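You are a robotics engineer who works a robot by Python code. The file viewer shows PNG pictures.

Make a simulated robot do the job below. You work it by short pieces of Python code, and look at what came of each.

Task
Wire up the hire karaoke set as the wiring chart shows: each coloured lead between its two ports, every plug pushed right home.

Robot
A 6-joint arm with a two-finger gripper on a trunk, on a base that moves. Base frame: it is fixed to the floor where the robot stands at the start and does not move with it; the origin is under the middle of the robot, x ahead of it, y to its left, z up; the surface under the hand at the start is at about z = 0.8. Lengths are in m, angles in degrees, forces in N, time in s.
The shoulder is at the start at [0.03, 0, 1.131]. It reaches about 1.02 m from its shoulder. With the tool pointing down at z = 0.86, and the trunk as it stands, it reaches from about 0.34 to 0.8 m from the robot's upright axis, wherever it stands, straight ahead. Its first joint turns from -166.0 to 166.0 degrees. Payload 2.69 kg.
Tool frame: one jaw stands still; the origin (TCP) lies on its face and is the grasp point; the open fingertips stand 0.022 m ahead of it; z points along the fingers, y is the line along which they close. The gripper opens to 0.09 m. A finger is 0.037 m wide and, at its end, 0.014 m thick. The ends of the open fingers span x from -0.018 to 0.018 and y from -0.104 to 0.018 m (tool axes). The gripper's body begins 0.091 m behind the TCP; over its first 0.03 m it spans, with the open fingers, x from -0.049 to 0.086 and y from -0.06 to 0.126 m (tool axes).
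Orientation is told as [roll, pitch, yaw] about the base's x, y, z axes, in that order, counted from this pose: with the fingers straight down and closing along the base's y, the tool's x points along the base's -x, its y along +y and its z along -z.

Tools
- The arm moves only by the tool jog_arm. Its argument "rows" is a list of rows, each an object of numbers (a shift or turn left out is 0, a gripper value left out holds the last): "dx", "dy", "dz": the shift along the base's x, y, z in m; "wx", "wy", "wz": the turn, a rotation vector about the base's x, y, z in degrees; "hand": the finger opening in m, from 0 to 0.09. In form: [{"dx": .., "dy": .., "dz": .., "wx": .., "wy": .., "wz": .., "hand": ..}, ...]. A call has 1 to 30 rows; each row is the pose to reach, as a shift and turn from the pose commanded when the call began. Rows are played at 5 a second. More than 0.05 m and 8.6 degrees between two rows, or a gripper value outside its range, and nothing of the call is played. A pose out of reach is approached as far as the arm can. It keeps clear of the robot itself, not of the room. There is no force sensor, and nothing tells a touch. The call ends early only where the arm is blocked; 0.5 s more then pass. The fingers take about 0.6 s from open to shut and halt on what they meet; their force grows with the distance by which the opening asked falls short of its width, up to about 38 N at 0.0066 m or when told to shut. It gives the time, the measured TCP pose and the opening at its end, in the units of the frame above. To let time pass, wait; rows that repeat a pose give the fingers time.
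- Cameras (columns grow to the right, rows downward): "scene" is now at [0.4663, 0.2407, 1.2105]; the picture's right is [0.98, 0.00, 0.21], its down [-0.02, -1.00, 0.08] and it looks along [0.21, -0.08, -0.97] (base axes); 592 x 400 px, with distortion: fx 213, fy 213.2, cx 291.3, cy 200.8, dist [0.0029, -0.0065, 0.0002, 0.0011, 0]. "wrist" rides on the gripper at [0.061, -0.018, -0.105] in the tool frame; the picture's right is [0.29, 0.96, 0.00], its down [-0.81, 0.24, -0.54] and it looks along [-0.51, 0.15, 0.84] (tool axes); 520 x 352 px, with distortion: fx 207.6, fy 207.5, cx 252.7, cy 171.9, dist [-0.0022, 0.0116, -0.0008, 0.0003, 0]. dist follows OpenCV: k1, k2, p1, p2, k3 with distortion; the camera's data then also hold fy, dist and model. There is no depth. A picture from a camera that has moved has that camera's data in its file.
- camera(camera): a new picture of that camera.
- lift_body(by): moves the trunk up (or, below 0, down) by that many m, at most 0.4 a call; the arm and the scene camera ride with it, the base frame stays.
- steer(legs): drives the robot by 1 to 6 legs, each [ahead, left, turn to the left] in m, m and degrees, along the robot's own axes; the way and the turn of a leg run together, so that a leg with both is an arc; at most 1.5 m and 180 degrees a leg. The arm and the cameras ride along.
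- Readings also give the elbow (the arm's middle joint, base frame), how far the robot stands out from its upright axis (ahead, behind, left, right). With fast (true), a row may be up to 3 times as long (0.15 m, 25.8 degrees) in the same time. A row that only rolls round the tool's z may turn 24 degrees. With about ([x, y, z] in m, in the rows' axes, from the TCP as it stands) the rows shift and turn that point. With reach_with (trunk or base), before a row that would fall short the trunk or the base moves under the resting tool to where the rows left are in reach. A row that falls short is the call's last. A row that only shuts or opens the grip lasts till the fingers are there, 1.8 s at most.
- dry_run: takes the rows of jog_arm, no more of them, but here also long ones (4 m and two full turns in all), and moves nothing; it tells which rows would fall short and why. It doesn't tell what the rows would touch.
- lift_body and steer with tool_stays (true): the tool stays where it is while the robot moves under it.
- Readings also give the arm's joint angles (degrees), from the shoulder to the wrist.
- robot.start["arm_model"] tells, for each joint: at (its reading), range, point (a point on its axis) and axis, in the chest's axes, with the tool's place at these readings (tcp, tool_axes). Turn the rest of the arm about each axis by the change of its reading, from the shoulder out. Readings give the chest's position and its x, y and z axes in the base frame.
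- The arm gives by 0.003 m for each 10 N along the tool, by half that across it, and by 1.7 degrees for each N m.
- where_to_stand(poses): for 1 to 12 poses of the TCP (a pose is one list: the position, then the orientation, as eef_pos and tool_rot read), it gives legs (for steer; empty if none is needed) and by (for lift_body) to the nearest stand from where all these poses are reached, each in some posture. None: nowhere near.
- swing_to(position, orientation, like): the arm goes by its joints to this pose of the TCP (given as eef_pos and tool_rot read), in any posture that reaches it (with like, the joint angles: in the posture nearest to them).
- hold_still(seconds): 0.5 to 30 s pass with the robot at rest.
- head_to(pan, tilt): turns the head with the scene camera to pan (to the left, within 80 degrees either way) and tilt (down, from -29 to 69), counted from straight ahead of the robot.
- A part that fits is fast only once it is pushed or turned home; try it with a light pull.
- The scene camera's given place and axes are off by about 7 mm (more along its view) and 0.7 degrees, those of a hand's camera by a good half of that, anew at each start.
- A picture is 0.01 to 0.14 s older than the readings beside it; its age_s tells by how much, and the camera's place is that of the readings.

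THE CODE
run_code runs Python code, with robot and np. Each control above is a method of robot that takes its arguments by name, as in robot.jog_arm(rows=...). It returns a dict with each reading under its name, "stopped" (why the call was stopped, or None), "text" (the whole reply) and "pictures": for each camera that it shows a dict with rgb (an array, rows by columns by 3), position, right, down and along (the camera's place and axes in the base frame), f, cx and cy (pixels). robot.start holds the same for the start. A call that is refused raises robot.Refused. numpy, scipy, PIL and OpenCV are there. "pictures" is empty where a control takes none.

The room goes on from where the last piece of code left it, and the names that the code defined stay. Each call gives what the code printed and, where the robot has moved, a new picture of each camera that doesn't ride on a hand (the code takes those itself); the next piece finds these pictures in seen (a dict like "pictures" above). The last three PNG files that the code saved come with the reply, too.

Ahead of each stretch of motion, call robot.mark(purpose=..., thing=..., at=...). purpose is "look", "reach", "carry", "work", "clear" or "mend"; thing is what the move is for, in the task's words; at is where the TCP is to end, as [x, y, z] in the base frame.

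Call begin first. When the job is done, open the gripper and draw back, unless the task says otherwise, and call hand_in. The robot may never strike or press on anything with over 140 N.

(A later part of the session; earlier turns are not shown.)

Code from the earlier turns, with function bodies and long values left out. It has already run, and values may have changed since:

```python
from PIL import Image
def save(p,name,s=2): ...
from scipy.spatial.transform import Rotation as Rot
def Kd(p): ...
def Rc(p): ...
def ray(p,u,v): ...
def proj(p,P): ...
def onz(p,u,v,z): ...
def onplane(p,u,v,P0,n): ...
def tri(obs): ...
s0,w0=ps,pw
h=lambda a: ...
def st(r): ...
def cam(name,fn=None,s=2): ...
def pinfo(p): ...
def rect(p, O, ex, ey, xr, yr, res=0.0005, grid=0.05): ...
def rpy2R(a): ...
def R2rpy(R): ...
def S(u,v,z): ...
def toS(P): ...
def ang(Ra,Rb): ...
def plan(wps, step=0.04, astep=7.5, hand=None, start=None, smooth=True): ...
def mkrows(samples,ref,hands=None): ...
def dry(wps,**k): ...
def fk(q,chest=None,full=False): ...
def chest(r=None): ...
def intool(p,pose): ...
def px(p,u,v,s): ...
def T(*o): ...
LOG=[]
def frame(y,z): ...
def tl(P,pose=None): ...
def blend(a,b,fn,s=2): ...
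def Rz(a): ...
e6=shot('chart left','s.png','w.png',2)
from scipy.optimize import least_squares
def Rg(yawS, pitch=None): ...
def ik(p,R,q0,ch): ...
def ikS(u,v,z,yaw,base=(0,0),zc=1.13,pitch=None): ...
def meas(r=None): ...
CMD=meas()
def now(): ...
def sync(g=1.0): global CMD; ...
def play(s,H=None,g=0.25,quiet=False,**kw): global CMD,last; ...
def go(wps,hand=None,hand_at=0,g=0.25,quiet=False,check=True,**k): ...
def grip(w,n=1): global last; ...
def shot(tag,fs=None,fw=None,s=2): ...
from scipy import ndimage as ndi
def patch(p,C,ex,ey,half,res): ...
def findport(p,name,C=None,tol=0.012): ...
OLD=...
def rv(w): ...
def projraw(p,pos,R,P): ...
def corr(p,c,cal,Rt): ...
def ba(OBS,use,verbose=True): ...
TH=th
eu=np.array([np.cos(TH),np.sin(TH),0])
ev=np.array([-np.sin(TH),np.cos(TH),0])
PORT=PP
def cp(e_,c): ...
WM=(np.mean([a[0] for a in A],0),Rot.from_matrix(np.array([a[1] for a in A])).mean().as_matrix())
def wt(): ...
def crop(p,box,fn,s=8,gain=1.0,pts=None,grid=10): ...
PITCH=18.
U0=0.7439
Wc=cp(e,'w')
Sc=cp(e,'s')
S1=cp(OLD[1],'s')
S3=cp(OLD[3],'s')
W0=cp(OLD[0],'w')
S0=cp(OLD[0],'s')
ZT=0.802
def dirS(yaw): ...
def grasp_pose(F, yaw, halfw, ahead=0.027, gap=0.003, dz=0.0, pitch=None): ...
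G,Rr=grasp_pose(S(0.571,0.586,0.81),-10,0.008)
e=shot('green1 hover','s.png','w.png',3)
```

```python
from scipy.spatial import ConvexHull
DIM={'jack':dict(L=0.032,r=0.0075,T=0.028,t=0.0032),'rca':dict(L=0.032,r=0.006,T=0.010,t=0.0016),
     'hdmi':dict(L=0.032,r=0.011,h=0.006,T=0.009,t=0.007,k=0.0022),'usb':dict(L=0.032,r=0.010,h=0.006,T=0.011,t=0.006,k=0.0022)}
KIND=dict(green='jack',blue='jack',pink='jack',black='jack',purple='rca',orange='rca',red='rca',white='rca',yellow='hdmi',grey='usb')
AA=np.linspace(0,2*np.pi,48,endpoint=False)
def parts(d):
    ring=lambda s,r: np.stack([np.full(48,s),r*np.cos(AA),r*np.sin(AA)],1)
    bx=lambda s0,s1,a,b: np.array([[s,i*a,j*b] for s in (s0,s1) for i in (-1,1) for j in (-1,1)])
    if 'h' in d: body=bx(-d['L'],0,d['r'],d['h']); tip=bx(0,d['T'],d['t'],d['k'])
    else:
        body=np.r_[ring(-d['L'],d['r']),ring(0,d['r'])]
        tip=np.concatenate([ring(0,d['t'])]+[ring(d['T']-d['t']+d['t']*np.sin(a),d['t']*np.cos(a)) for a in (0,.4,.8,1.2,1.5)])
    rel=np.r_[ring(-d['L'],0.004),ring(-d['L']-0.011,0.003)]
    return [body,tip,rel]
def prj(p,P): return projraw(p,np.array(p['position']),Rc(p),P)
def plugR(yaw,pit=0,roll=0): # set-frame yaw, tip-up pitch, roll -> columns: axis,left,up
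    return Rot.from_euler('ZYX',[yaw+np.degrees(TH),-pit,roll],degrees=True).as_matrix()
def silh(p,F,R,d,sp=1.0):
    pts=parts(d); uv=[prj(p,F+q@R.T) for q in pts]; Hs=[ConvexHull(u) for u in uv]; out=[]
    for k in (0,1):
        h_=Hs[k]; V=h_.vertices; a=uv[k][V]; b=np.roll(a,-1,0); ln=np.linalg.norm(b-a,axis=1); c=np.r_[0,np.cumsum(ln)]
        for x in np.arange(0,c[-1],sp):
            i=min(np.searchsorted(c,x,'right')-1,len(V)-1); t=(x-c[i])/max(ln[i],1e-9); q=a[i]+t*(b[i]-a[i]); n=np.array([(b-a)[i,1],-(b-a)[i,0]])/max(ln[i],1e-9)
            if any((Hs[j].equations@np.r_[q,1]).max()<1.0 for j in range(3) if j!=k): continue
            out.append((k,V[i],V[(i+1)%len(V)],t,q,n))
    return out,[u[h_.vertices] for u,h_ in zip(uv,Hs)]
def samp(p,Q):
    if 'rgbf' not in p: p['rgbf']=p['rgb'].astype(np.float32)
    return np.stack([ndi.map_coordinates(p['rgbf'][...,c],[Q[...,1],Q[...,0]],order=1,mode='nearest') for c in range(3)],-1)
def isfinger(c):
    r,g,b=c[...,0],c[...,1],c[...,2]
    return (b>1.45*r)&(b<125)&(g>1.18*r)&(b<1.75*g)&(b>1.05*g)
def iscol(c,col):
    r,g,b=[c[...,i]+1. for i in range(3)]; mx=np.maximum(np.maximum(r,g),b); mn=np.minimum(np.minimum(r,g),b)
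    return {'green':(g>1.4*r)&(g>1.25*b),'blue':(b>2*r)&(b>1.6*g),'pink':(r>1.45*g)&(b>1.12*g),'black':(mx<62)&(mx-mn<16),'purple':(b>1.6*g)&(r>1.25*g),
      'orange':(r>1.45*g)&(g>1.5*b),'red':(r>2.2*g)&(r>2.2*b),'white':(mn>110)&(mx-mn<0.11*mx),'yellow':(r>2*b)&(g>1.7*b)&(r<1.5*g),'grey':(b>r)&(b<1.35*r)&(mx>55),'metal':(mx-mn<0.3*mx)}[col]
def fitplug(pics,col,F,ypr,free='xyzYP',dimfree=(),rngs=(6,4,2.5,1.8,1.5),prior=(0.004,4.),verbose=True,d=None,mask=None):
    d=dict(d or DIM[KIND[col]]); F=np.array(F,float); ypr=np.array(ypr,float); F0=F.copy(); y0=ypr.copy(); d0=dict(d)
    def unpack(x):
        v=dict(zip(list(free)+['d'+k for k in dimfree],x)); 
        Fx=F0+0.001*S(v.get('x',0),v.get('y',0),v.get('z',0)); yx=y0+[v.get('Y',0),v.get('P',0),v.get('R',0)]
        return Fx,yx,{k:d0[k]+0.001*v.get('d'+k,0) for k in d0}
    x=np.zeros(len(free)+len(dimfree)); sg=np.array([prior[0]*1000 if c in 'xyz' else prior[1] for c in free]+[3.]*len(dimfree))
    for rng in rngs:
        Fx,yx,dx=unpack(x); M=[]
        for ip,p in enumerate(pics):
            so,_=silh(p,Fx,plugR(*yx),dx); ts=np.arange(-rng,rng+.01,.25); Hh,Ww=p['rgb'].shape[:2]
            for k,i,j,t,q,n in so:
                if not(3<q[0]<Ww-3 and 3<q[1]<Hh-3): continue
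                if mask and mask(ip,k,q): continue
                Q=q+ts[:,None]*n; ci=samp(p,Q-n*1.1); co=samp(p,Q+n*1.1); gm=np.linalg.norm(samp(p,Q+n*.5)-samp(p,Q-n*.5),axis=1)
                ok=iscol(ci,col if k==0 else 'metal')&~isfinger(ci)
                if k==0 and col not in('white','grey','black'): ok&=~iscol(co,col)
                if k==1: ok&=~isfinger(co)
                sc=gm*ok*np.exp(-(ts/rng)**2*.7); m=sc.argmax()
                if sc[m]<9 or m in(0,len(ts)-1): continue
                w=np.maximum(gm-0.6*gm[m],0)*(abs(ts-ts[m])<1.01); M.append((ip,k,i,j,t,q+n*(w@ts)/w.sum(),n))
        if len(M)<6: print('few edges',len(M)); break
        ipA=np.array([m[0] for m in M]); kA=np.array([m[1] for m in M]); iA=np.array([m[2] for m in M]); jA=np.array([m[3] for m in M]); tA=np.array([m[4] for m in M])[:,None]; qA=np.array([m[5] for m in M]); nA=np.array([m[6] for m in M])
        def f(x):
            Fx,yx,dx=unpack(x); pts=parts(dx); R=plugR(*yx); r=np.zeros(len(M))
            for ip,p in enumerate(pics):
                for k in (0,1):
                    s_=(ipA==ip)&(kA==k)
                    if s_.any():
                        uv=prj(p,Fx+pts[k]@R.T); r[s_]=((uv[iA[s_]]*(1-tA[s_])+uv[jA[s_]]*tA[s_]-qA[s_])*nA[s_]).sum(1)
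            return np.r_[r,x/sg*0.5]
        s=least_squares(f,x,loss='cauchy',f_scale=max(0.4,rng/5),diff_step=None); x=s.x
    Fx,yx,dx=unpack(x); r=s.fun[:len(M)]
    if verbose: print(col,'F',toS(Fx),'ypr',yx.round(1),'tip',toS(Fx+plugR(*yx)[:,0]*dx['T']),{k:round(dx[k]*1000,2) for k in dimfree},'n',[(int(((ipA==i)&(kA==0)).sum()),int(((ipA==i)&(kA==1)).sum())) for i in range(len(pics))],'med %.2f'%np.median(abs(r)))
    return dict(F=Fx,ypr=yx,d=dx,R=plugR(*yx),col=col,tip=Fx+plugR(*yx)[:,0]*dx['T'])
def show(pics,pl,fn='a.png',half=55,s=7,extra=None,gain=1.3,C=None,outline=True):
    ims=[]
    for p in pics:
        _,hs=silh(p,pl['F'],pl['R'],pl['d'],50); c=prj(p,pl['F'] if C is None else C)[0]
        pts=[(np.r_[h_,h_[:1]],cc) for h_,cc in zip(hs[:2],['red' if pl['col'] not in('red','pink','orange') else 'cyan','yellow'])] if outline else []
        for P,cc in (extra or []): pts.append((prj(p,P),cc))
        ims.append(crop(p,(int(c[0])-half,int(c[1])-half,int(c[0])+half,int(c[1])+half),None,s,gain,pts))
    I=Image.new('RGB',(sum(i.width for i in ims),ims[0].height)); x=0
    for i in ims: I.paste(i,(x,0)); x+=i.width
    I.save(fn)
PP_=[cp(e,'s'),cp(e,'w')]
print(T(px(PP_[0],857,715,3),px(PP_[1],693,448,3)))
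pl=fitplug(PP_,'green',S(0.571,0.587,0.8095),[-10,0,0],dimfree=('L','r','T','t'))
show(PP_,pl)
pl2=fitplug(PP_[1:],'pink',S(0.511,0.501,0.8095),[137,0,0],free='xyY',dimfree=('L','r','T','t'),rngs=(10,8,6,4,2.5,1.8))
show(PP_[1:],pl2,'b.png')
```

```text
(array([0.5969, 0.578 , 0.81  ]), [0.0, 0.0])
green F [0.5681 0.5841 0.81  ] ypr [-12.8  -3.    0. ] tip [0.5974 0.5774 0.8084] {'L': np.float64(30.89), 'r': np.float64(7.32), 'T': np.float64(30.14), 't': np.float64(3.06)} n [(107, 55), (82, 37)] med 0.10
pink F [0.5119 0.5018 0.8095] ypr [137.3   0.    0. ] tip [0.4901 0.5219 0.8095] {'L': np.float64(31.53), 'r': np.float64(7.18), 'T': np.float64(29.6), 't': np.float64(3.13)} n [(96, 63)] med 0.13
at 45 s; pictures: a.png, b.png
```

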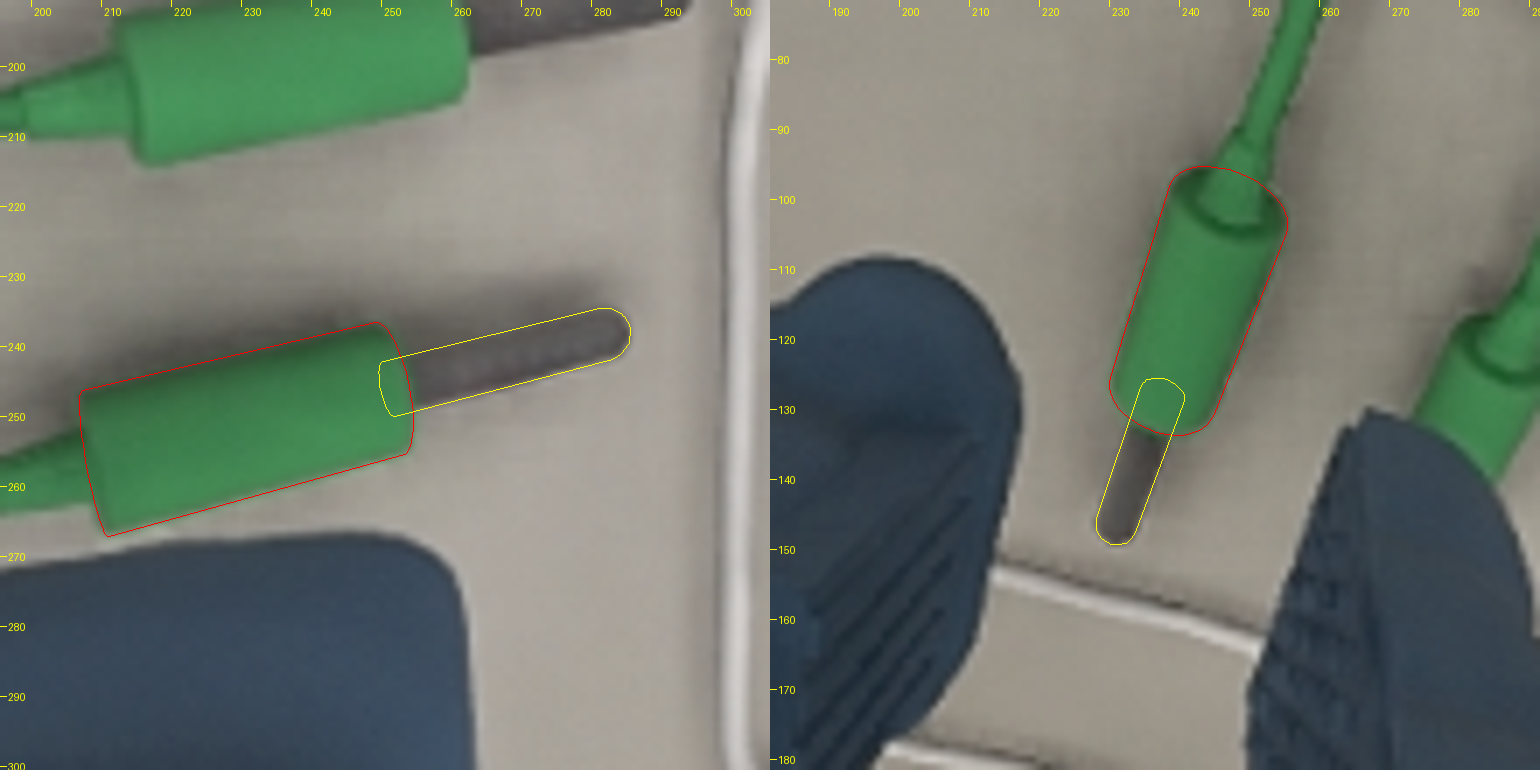

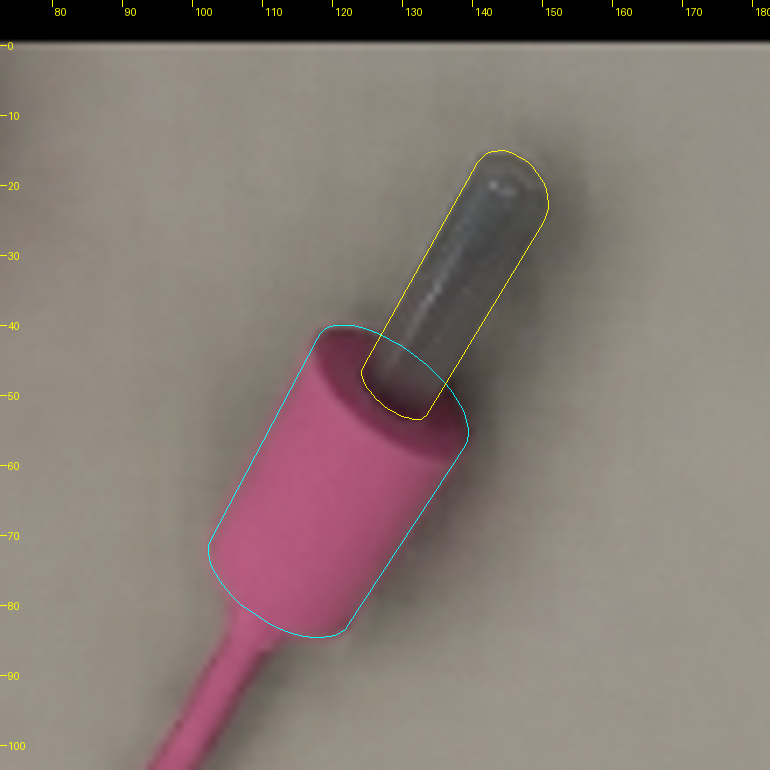

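```python
DIM['jack'].update(L=0.031,r=0.0073,T=0.030,t=0.0031)
def pics(e_): return [cp(e_,'s'),cp(e_,'w')]
def best(e_):
    # tool pose implied by the wrist picture's own pose (so that plug-in-tool is free of reading noise)
    R=Rc(e_['w'])@WM[1].T; return e_['w']['position']-R@WM[0],R
G,Rr=grasp_pose(pl['F'],pl['ypr'][0],0.0073,ahead=0.0265,gap=0.002)
print(toS(G),toS(best(e)[0])-toS(CMD[0]))
go([(G+S(0,0,0.02),Rr),(G,Rr)],step=0.02,hand=0.026)
e=shot('green1 at','s.png','w.png',2); PP_=pics(e)
plb=fitplug(PP_,'green',pl['F'],pl['ypr'],rngs=(4,2.5,1.8,1.5)); show(PP_,plb); print('in tool',tl(plb['F'],best(e)))
```

```text
[0.5443 0.599  0.8285] [-0.0004  0.0007 -0.0003]
t 46.9 uvz [0.5448 0.5989 0.8303] err mm [ 0.5 -0.1  1.8] aerr 0.49 w 0.0266 q [-61.0, 65.9, 0.0, 39.3, -18.0, 68.7, 72.8] zc 0.9902
green F [0.5686 0.5845 0.8105] ypr [-13.   -3.1   0. ] tip [0.5978 0.5777 0.8089] {} n [(25, 62), (88, 33)] med 0.14
in tool [-0.0195 -0.009   0.0267]
at 47 s; pictures: scene, s.png, w.png, a.png
```

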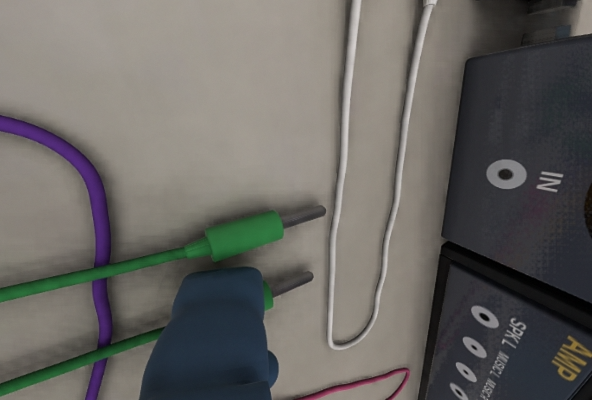

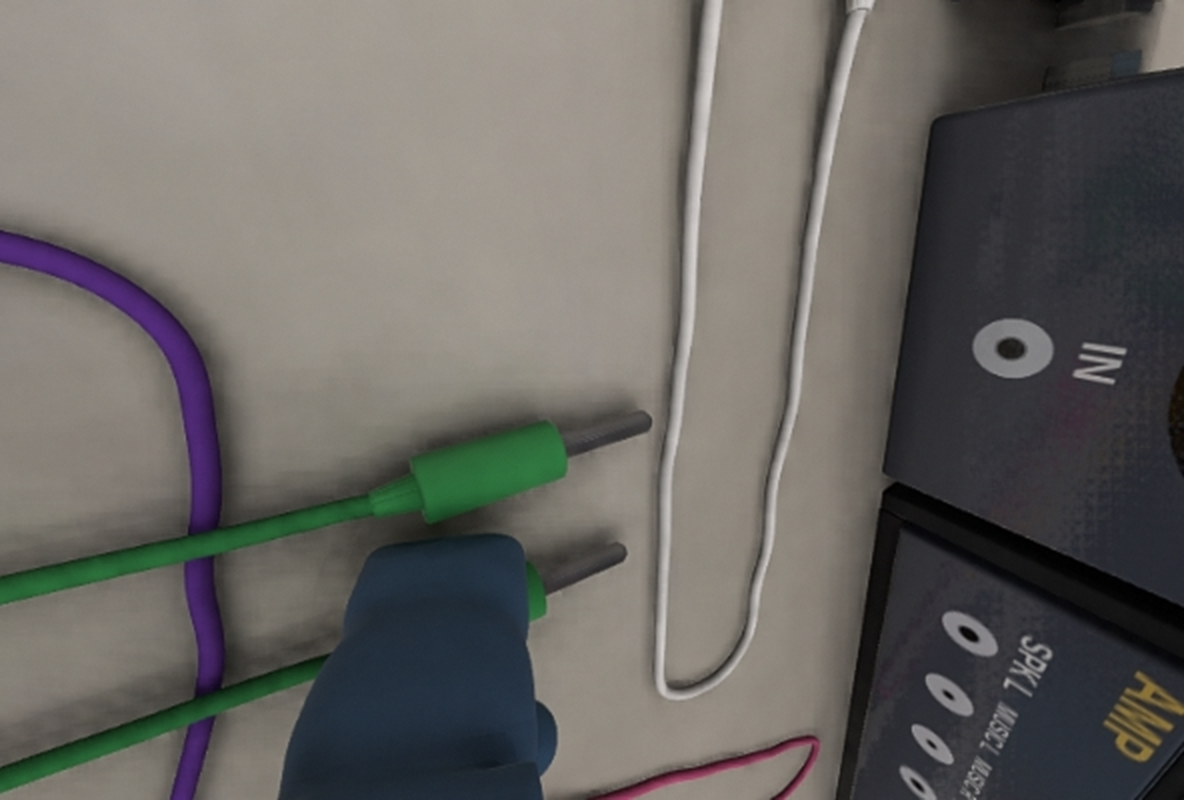

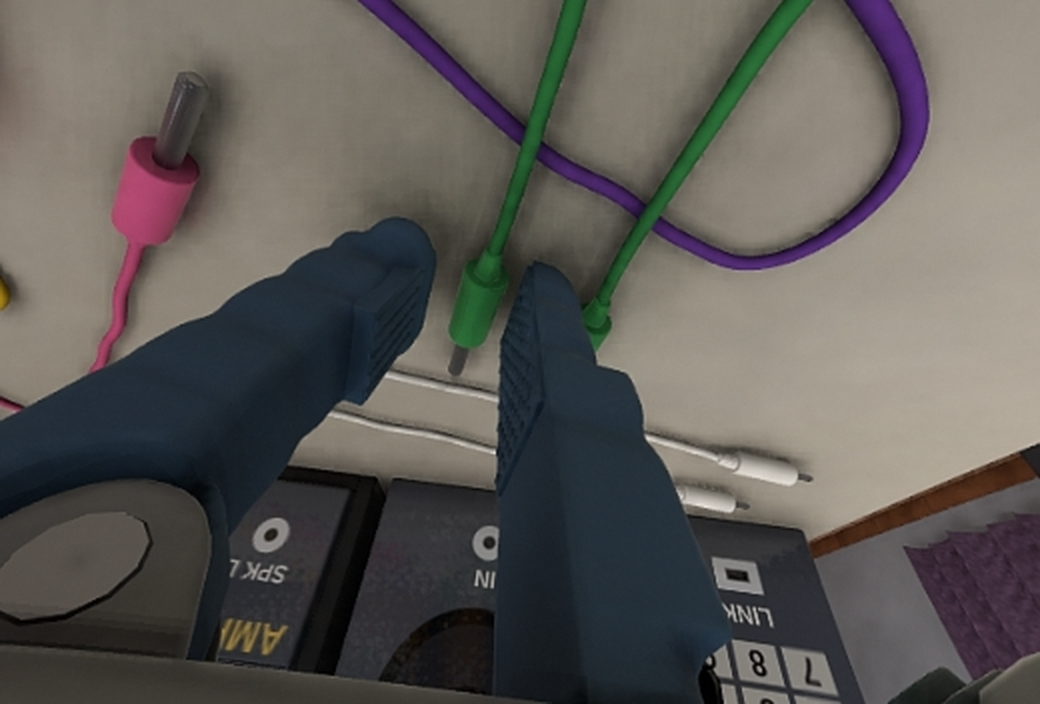

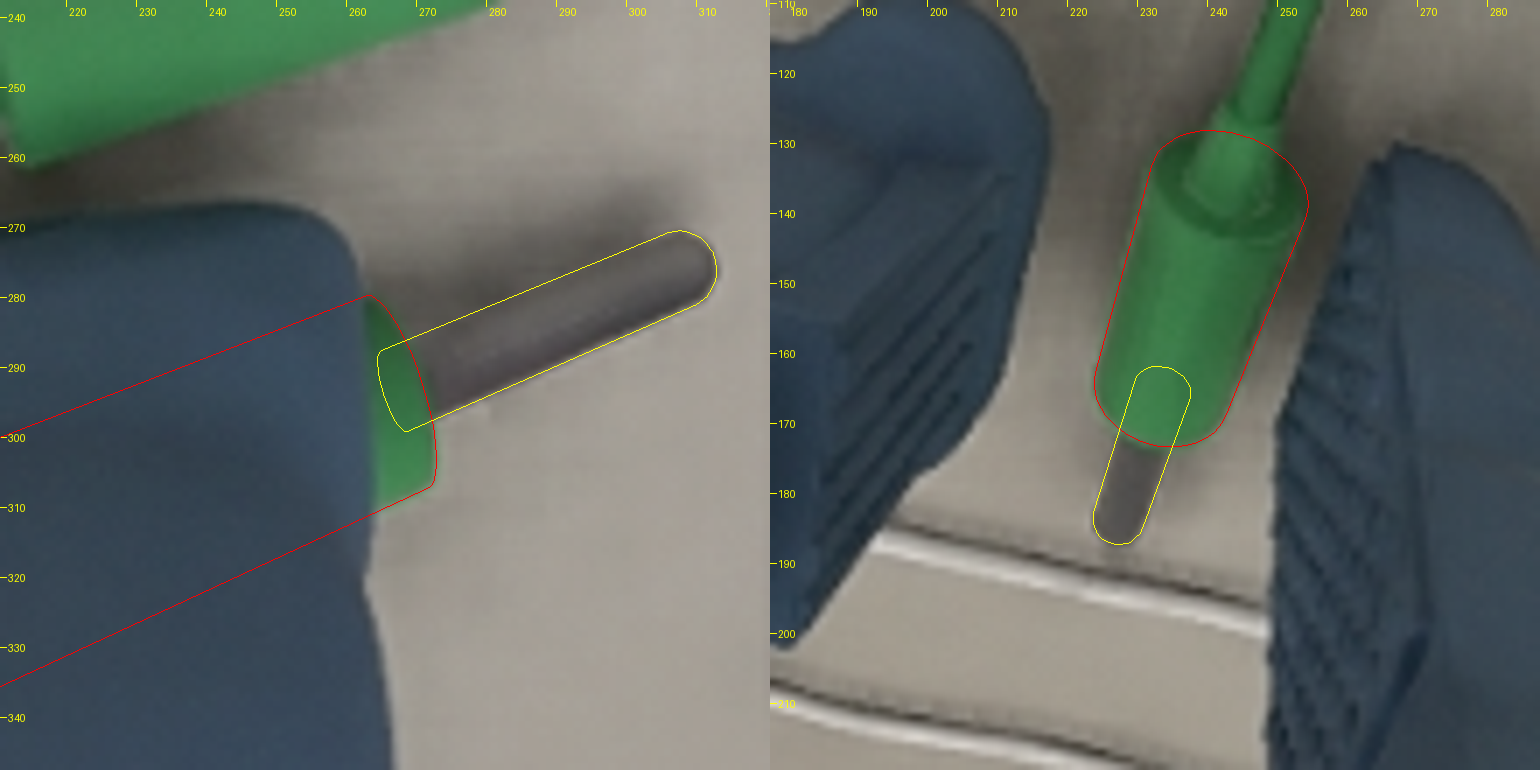

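```python
def inhand(e_,plug):
    t,R=best(e_); return dict(F=R.T@(plug['F']-t),R=R.T@plug['R'],col=plug['col'])
def topose(R):
    Y,P,Rl=Rot.from_matrix(R).as_euler('ZYX',degrees=True); return [Y-np.degrees(TH),-P,Rl]
def refit(e_,H,fn='a.png',rngs=(7,5,3,2,1.5),**k):
    t,R=best(e_); PP_=pics(e_); ypr=topose(R@H['R']); box='h' in DIM[KIND[H['col']]]
    if not box: ypr[2]=0
    pl=fitplug(PP_,H['col'],t+R@H['F'],ypr,free='xyzYPR' if box else 'xyzYP',rngs=rngs,**k)
    if fn: show(PP_,pl,fn)
    Hn=inhand(e_,pl); a=Hn['R'][:,0]; print('  in tool F',(Hn['F']*1000).round(1),'lean %.1f side %.1f'%(np.degrees(np.arctan2(a[2],-a[0])),np.degrees(np.arcsin(a[1]))))
    return Hn,pl
H=inhand(e,plb)
grip(0.0)
robot.mark(purpose='carry',thing='green lead, first plug',at=(PORT['RIN']-eu*0.08+S(0,0.005,0.02)).tolist())
t,R=now(); go([(t+S(0,0,0.05),R)],step=0.025)
e=shot('green1 lifted','s.png','w.png',2); H['F'][1]+=0.004
H,pl=refit(e,H)
```

```text
width 0.0 None [0.5447 0.5991 0.8302]
t 48.7 uvz [0.5451 0.601  0.8772] err mm [ 0.7  2.  -1.7] aerr 0.30 w 0.0 q [-61.0, 64.4, 0.0, 35.1, -17.2, 74.2, 71.2] zc 0.9902
green F [0.5767 0.5901 0.8368] ypr [-12.5 -50.2   0. ] tip [0.5955 0.5859 0.8137] {} n [(0, 23), (0, 0)] med 0.19
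  in tool F [-18.7  -2.6  48.5] lean 68.2 side 0.5
at 49 s; pictures: scene, s.png, w.png, a.png
```

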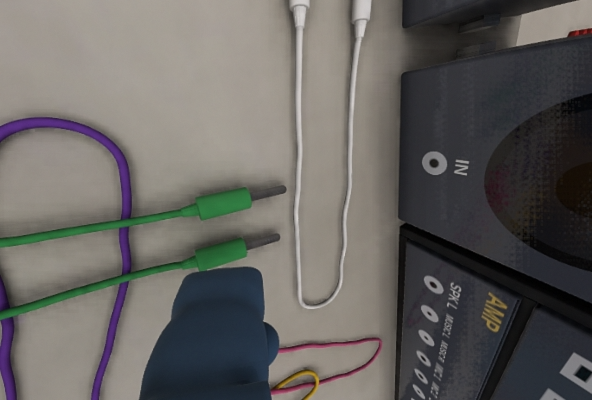

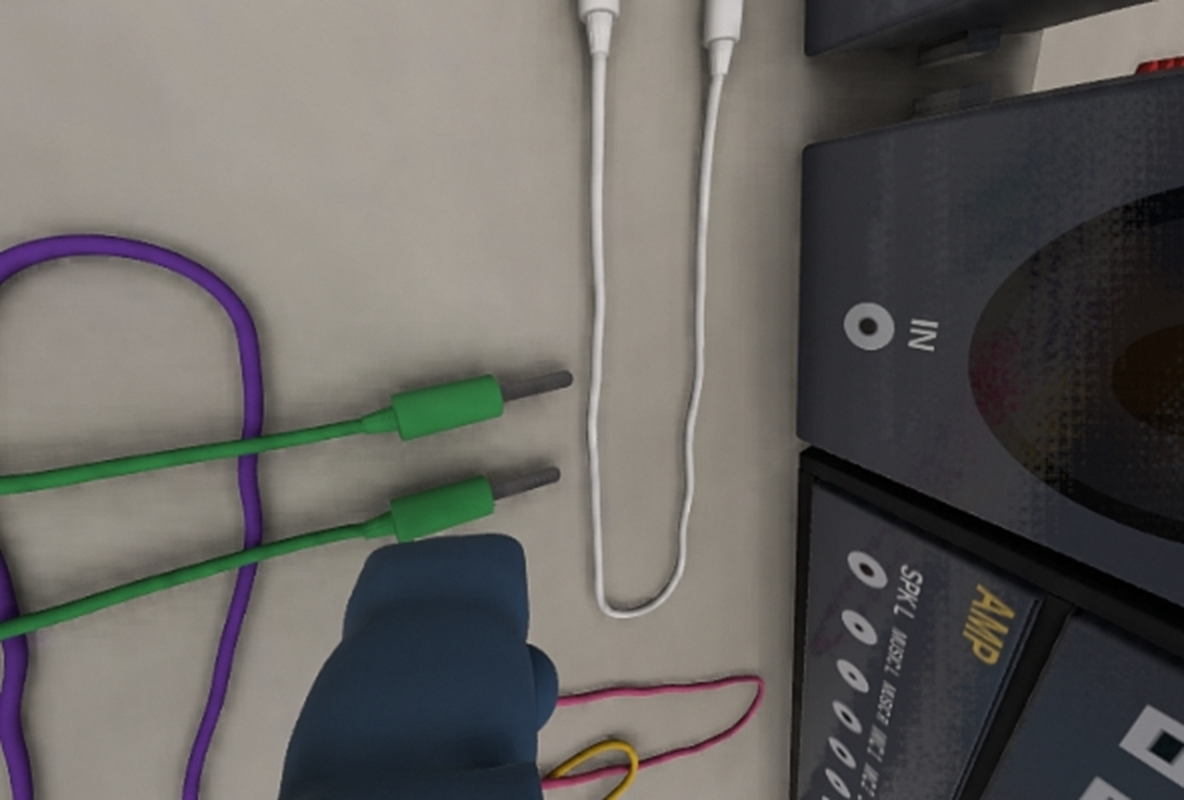

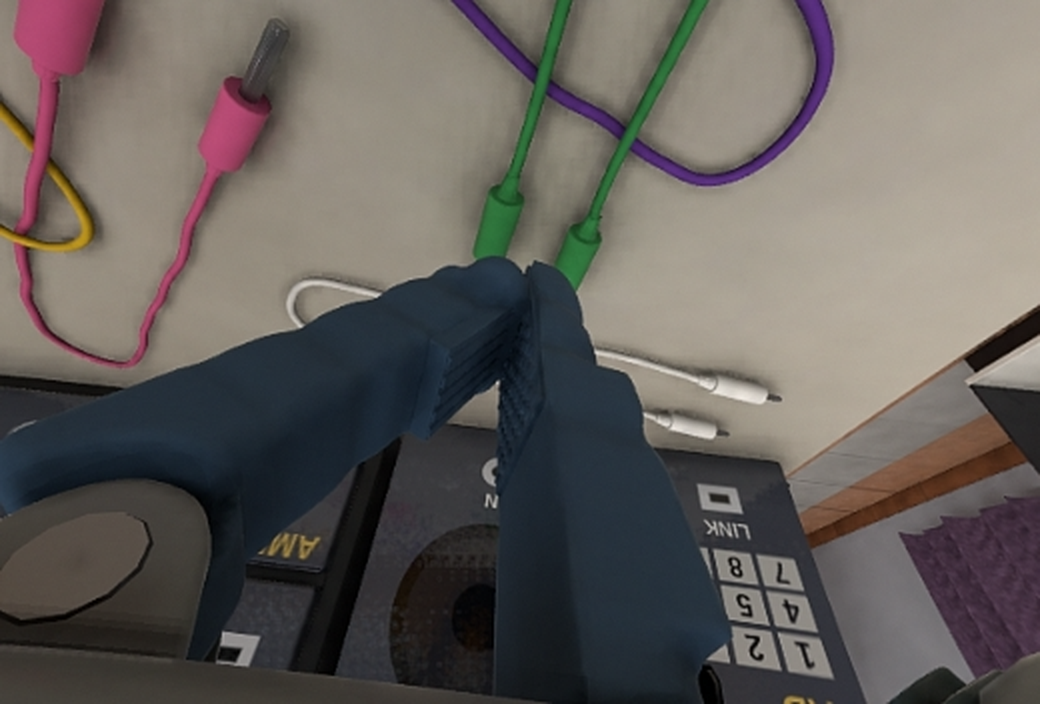

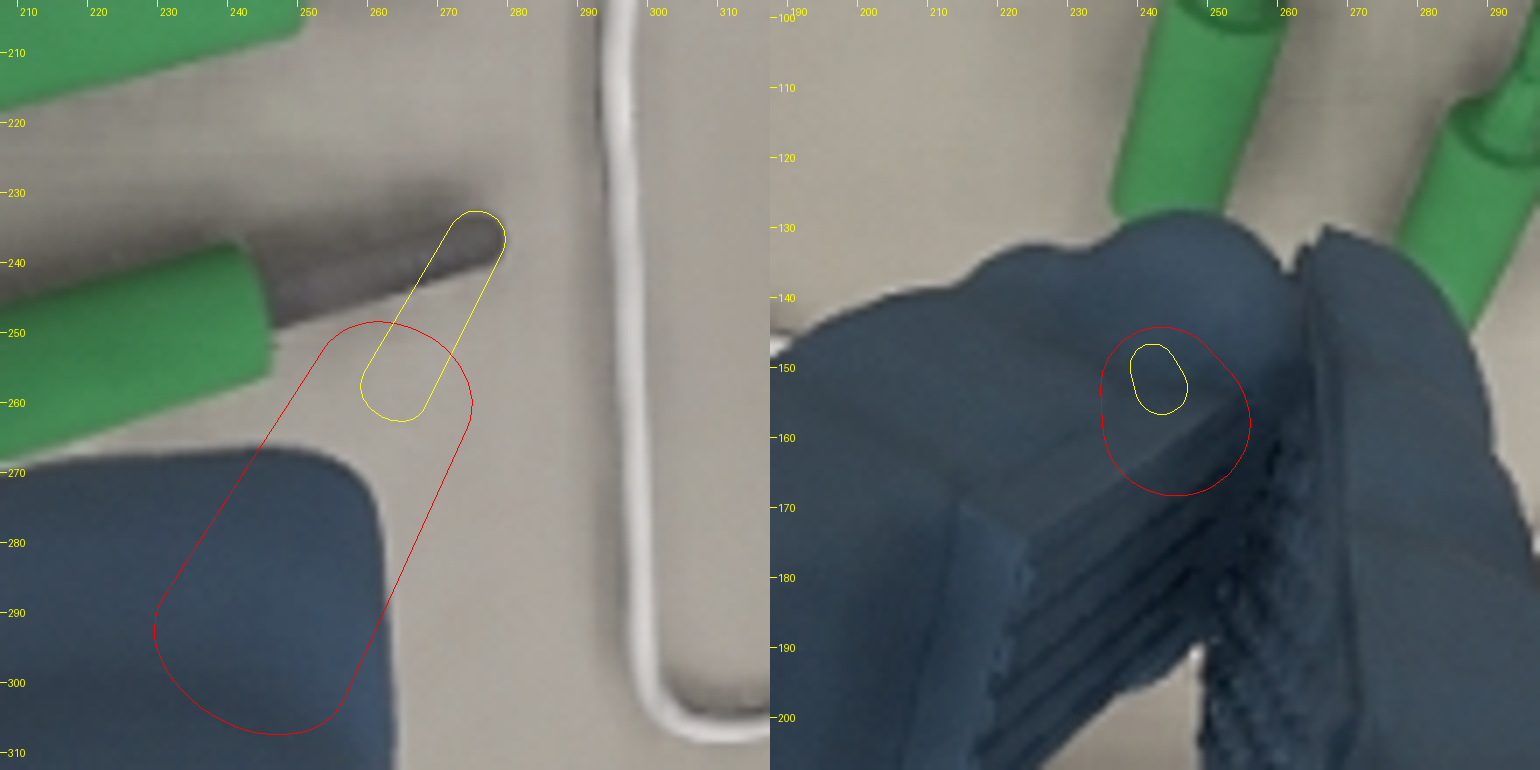

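```python
def toolcams(e_):
    t,R=best(e_); out=[]
    for p in pics(e_):
        q=dict(p); q['position']=R.T@(p['position']-t)
        for k in ('right','down','along'): q[k]=R.T@p[k]
        out.append(q)
    return out
plg=fitplug(pics(e),'green',S(0.568,0.590,0.81),[-13,-3,0])
Ts,Tw=toolcams(e); print(Ts['position'],Tw['position'])
Tw2=toolcams(LOG[-2])[1]
crop(Tw,(170,110,300,215),'a.png',11,1.9)
crop(Tw2,(150,95,290,215),'b.png',10,1.9)
crop(Ts,(160,255,300,400),'c.png',8,1.9)
```

```text
green F [0.5696 0.5871 0.8104] ypr [-12.8  -3.3   0. ] tip [0.5988 0.5804 0.8087] {} n [(116, 55), (79, 0)] med 0.13
[-0.0169  0.0777 -0.0653] [ 0.061  -0.0171 -0.1065]
at 49 s; pictures: a.png, b.png, c.png
```

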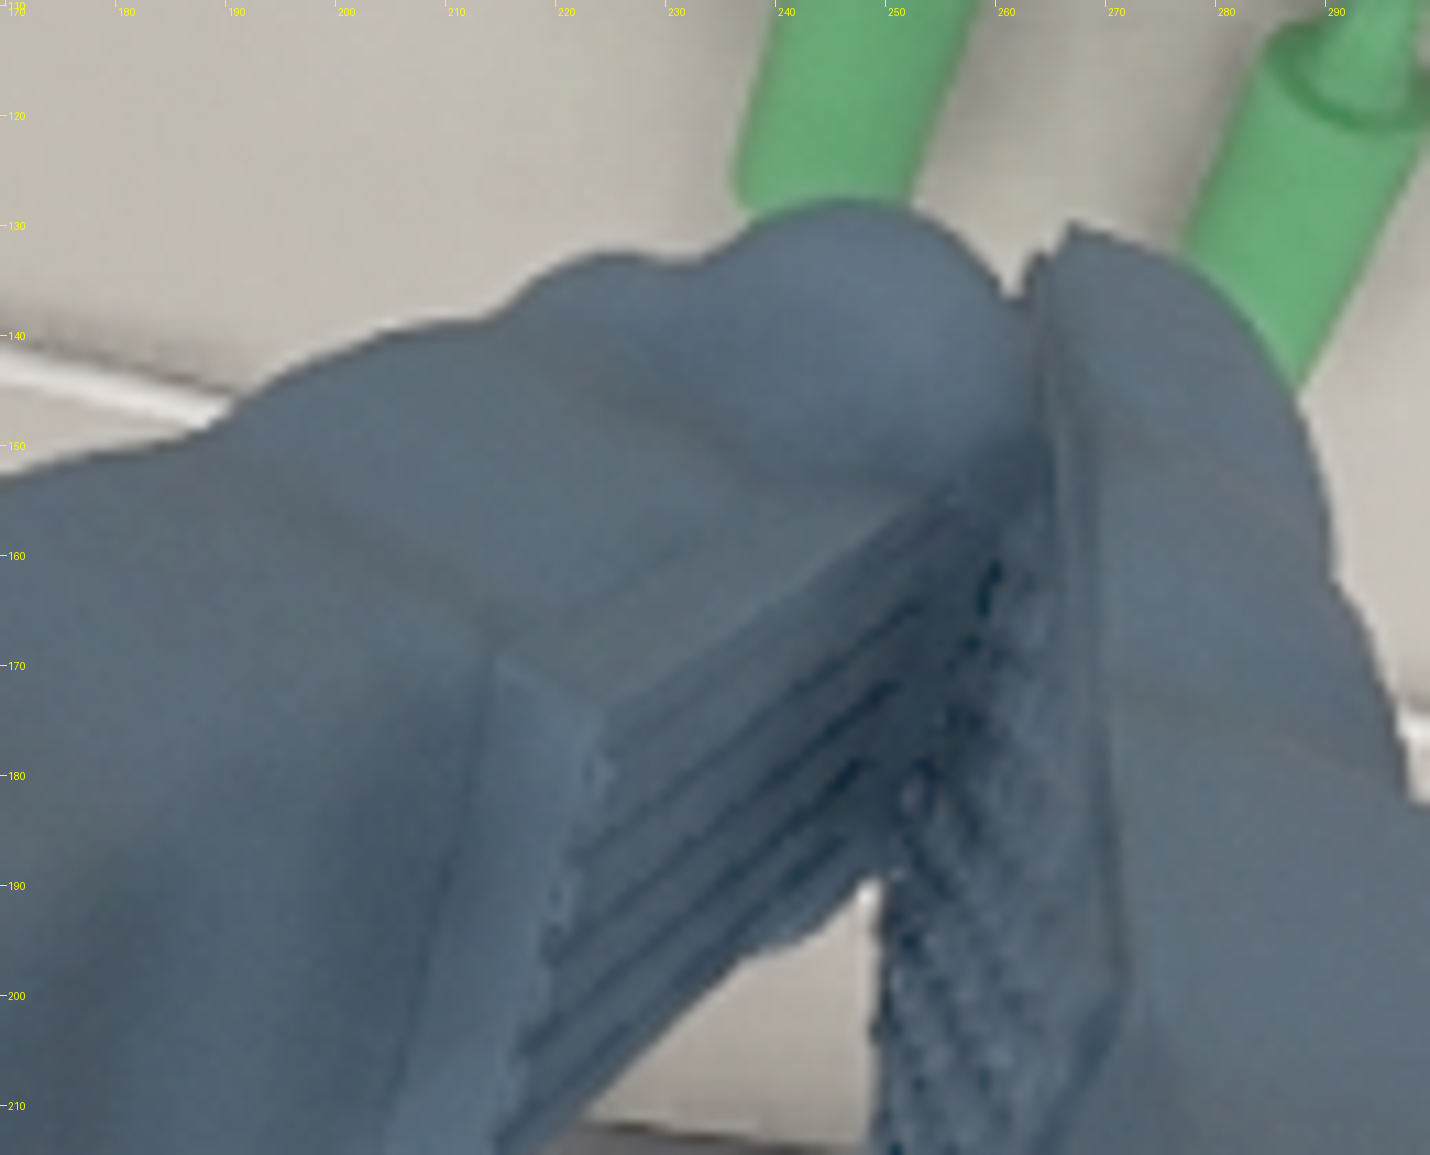

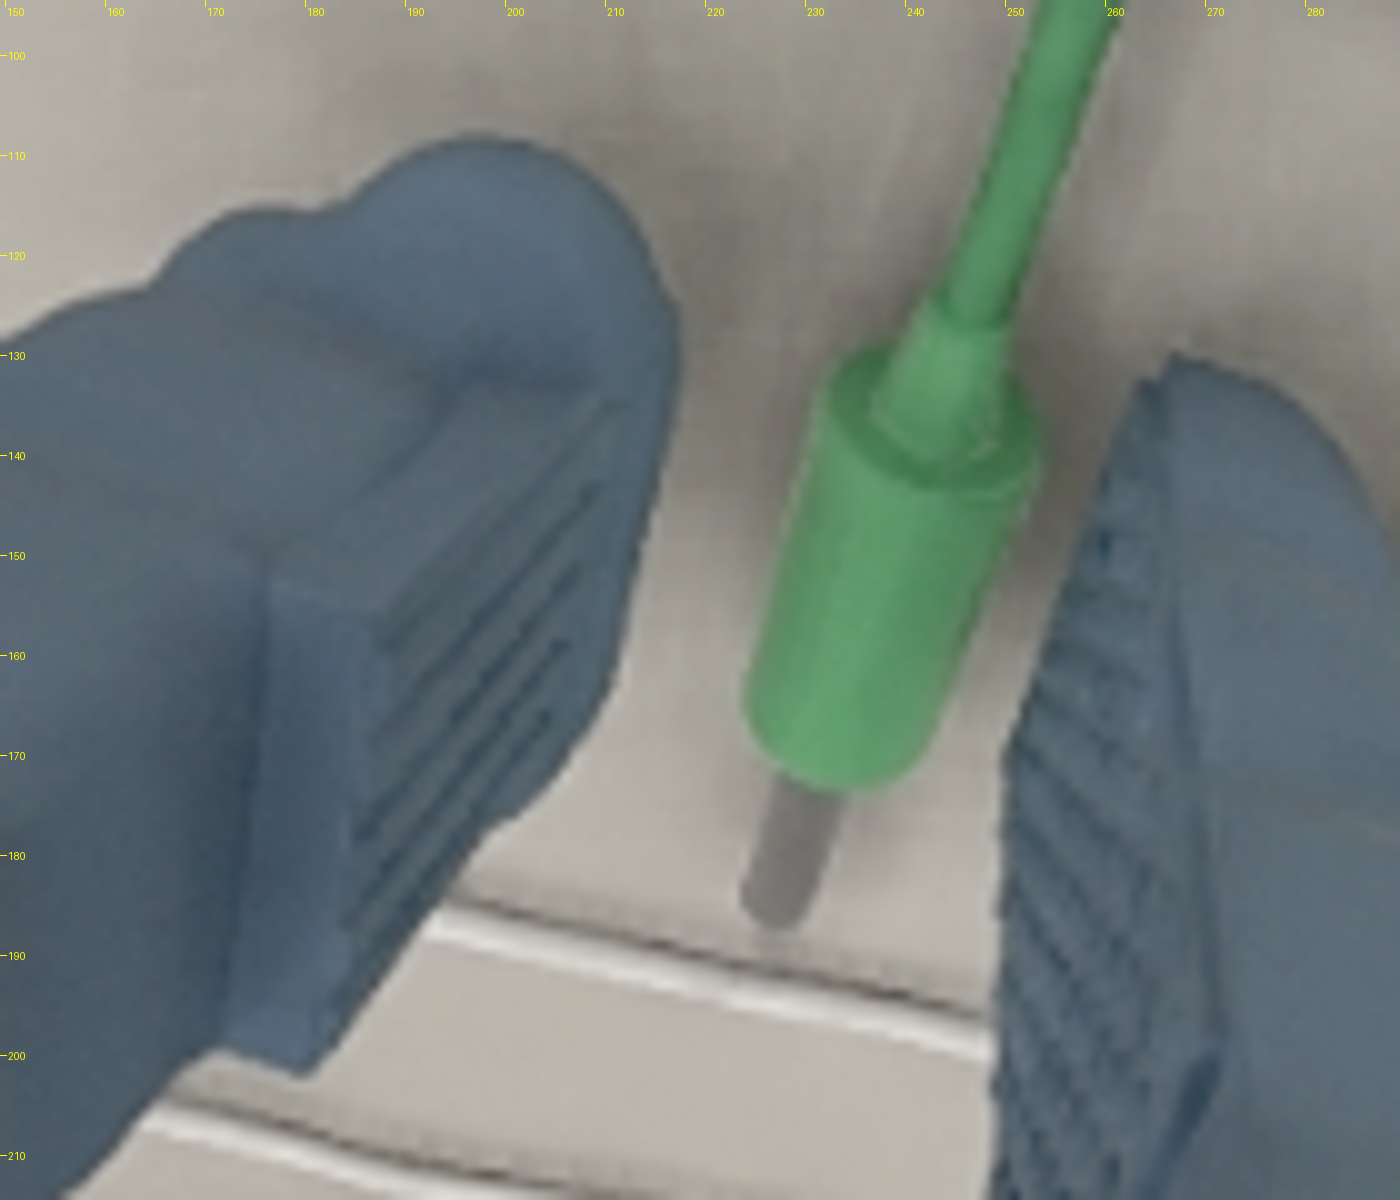

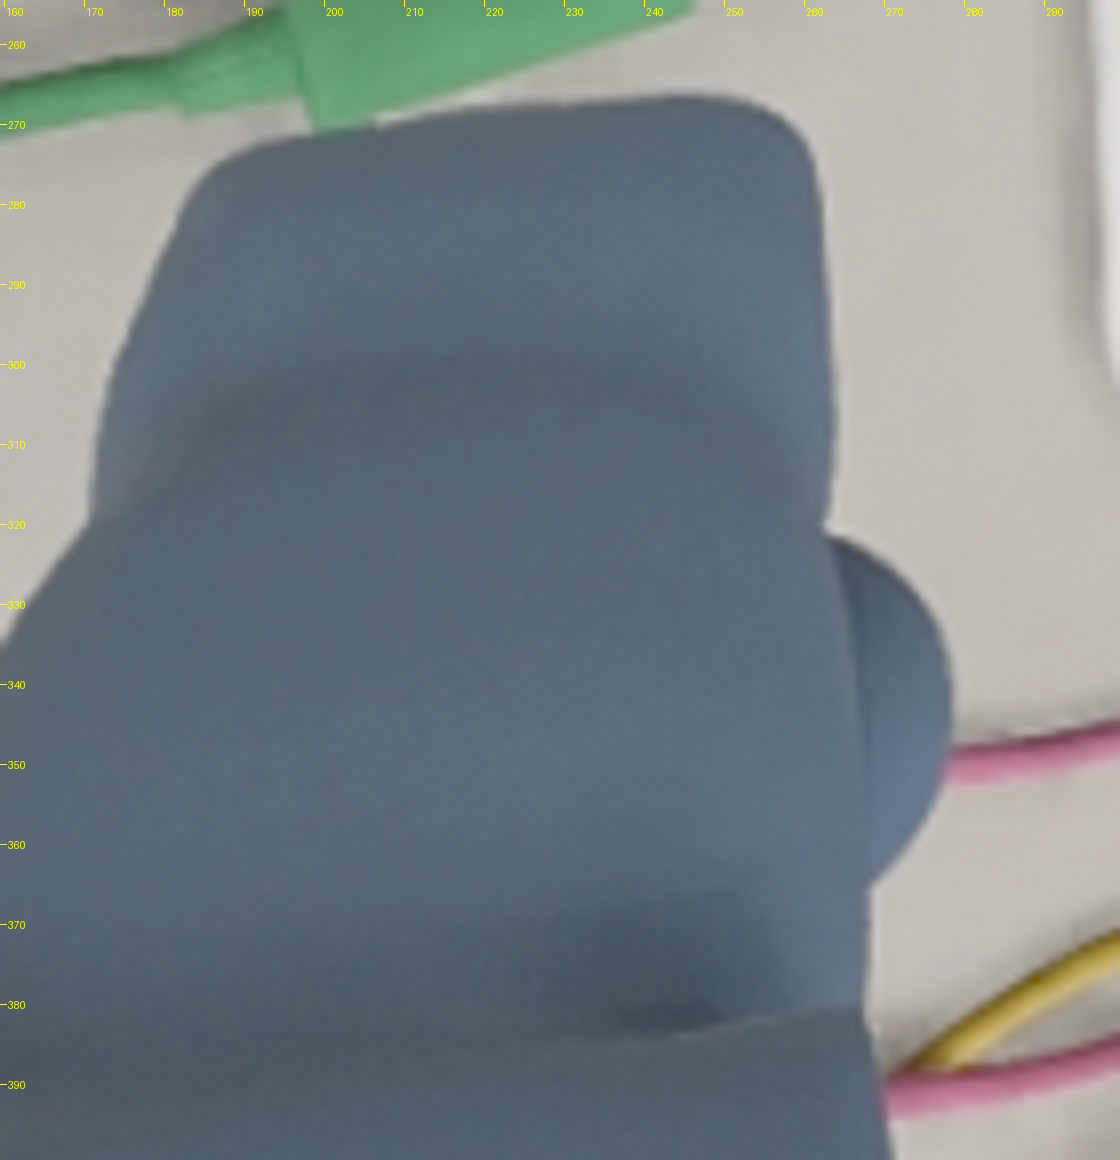

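```python
def sphfit(wp,sp,Tw_,Ts_):
    def f(x):
        r=[]
        for P,pts,sg in ((Tw_,wp,1),(Ts_,sp,-1)):
            c=np.array([sg*x[0],x[1],x[2]])
            for u,v in pts:
                o,d=ray(P,u,v); r.append(np.linalg.norm(np.cross(c-o,d))-x[3])
        return np.array(r)*1000
    s=least_squares(f,[0.015,-0.01,0.005,0.009],x_scale=0.001); print((s.x*1000).round(1),s.fun.round(2))
sphfit([(238,129.6),(242,127.9),(247,127.5),(252,128.4),(256,130.8),(260,135.5)],[(263.5,321.3),(268,323),(273,327),(277,333),(278.6,341),(278,349),(275,357),(269,364.5)],Tw,Ts)
o=Tw['position']
for nm,a,b in [('fixed tip',(263.3,132.5),(249.8,170)),('fixed base',(271.5,199.5),(248.5,246))]:
    d1=ray(Tw,*a)[1];d2=ray(Tw,*b)[1]; d1/=d1[2];d2/=d2[2]; dz=-2*o[0]/(d1[0]+d2[0]); print(nm,(o+d1*dz)*1000,(o+d2*dz)*1000)
for nm,P,a,b in [('mov base 26',Tw2,(188,156),(180,202)),('mov tip 26',Tw2,(212,134),(205,168))]:
    d1=ray(P,*a)[1];d2=ray(P,*b)[1]; d1/=d1[2];d2/=d2[2]; dz=-2*o[0]/(d1[0]+d2[0]); print(nm,(o+d1*dz)*1000,(o+d2*dz)*1000)
crop(toolcams(LOG[-2])[0],(220,320,300,400),'c.png',10,1.9)
for y in (0.003,0.008,0.014): print(y,onplane(Ts,225,267.7,[0,y,0],[0,1,0])*1000)
```

```text
[14.  -7.6 -2.4  8.2] [ 0.11  0.05 -0.04  0.1   0.12  0.26 -0.08 -0.12 -0.13 -0.02 -0.1  -0.1  -0.08  0.02]
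fixed tip [14.7316  2.6742 17.9593] [-14.7316   2.368   17.9593]
fixed base [ 14.2305   3.776  -46.3598] [-14.2305   2.9973 -46.3598]
mov base 26 [ 13.3257 -31.8433 -29.7202] [-13.3257 -32.3825 -29.7202]
mov tip 26 [ 11.5927 -26.8632   1.8288] [-11.5927 -26.85     1.8288]
0.003 [ 2.6829  3.     35.7568]
0.008 [ 1.3692  8.     28.9881]
0.014 [-0.2071 14.     20.8656]
at 49 s; pictures: c.png
```

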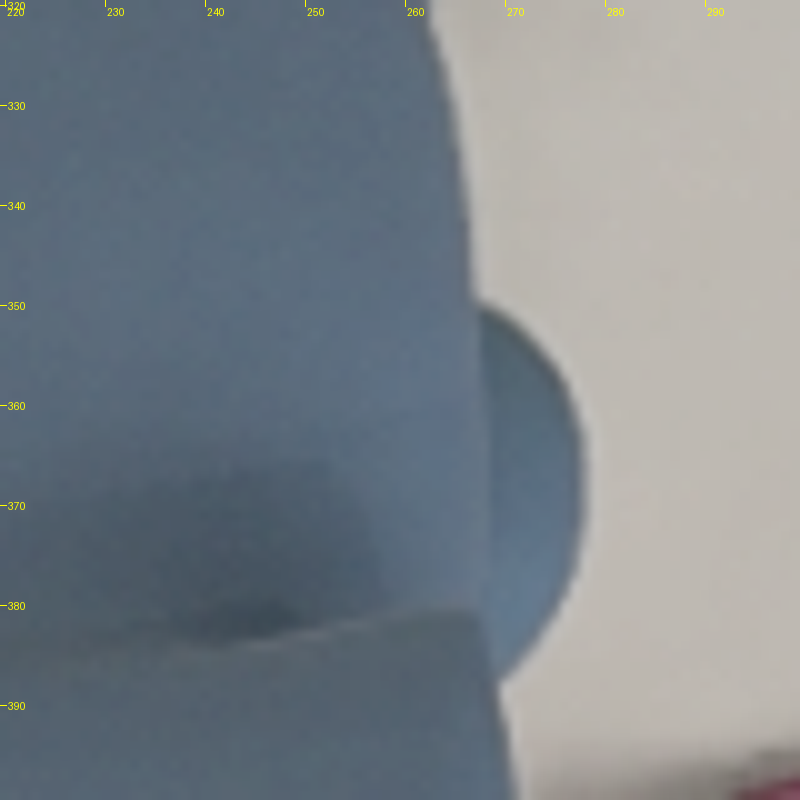

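```python
sphfit([(186,113.5),(191,109.6),(197,107.9),(203,108.8),(209,112.2),(214,118.5)],[(268,350),(273,354),(277,360),(278,368),(277,376),(273,383),(269.6,387)],Tw2,toolcams(LOG[-2])[0])
W_=wt(); 
def sph1(pts):
    def f(x):
        c=np.array([0.014,x[0],x[1]]); return np.array([np.linalg.norm(np.cross(c-ray(W_,u,v)[0],ray(W_,u,v)[1]))-0.0082 for u,v in pts])*1000
    best_=min((least_squares(f,[y0,0.005],x_scale=0.001) for y0 in (-0.01,-0.04,-0.1)),key=lambda s:s.cost); print((best_.x*1000).round(1),best_.fun.round(2))
sph1([(238,129.6),(242,127.9),(247,127.5),(252,128.4),(256,130.8),(260,135.5)])
sph1([(186,113.5),(191,109.6),(197,107.9),(203,108.8),(209,112.2),(214,118.5)])
crop(w0,(10,65,110,200),'a.png',8,1.9); crop(LOG[0]['w'],(140,90,220,210),'b.png',9,1.9)
```

```text
[ 14.  -35.2   5.8   8.3] [ 0.21  0.   -0.04 -0.13 -0.09  0.27 -0.17 -0.13  0.2   0.07  0.13 -0.17 -0.14]
[-7.5 -2.2] [ 0.11  0.02 -0.11 -0.02 -0.01  0.1 ]
[-35.3   6.1] [ 0.29  0.03 -0.04 -0.14 -0.07  0.36]
at 49 s; pictures: a.png, b.png
```

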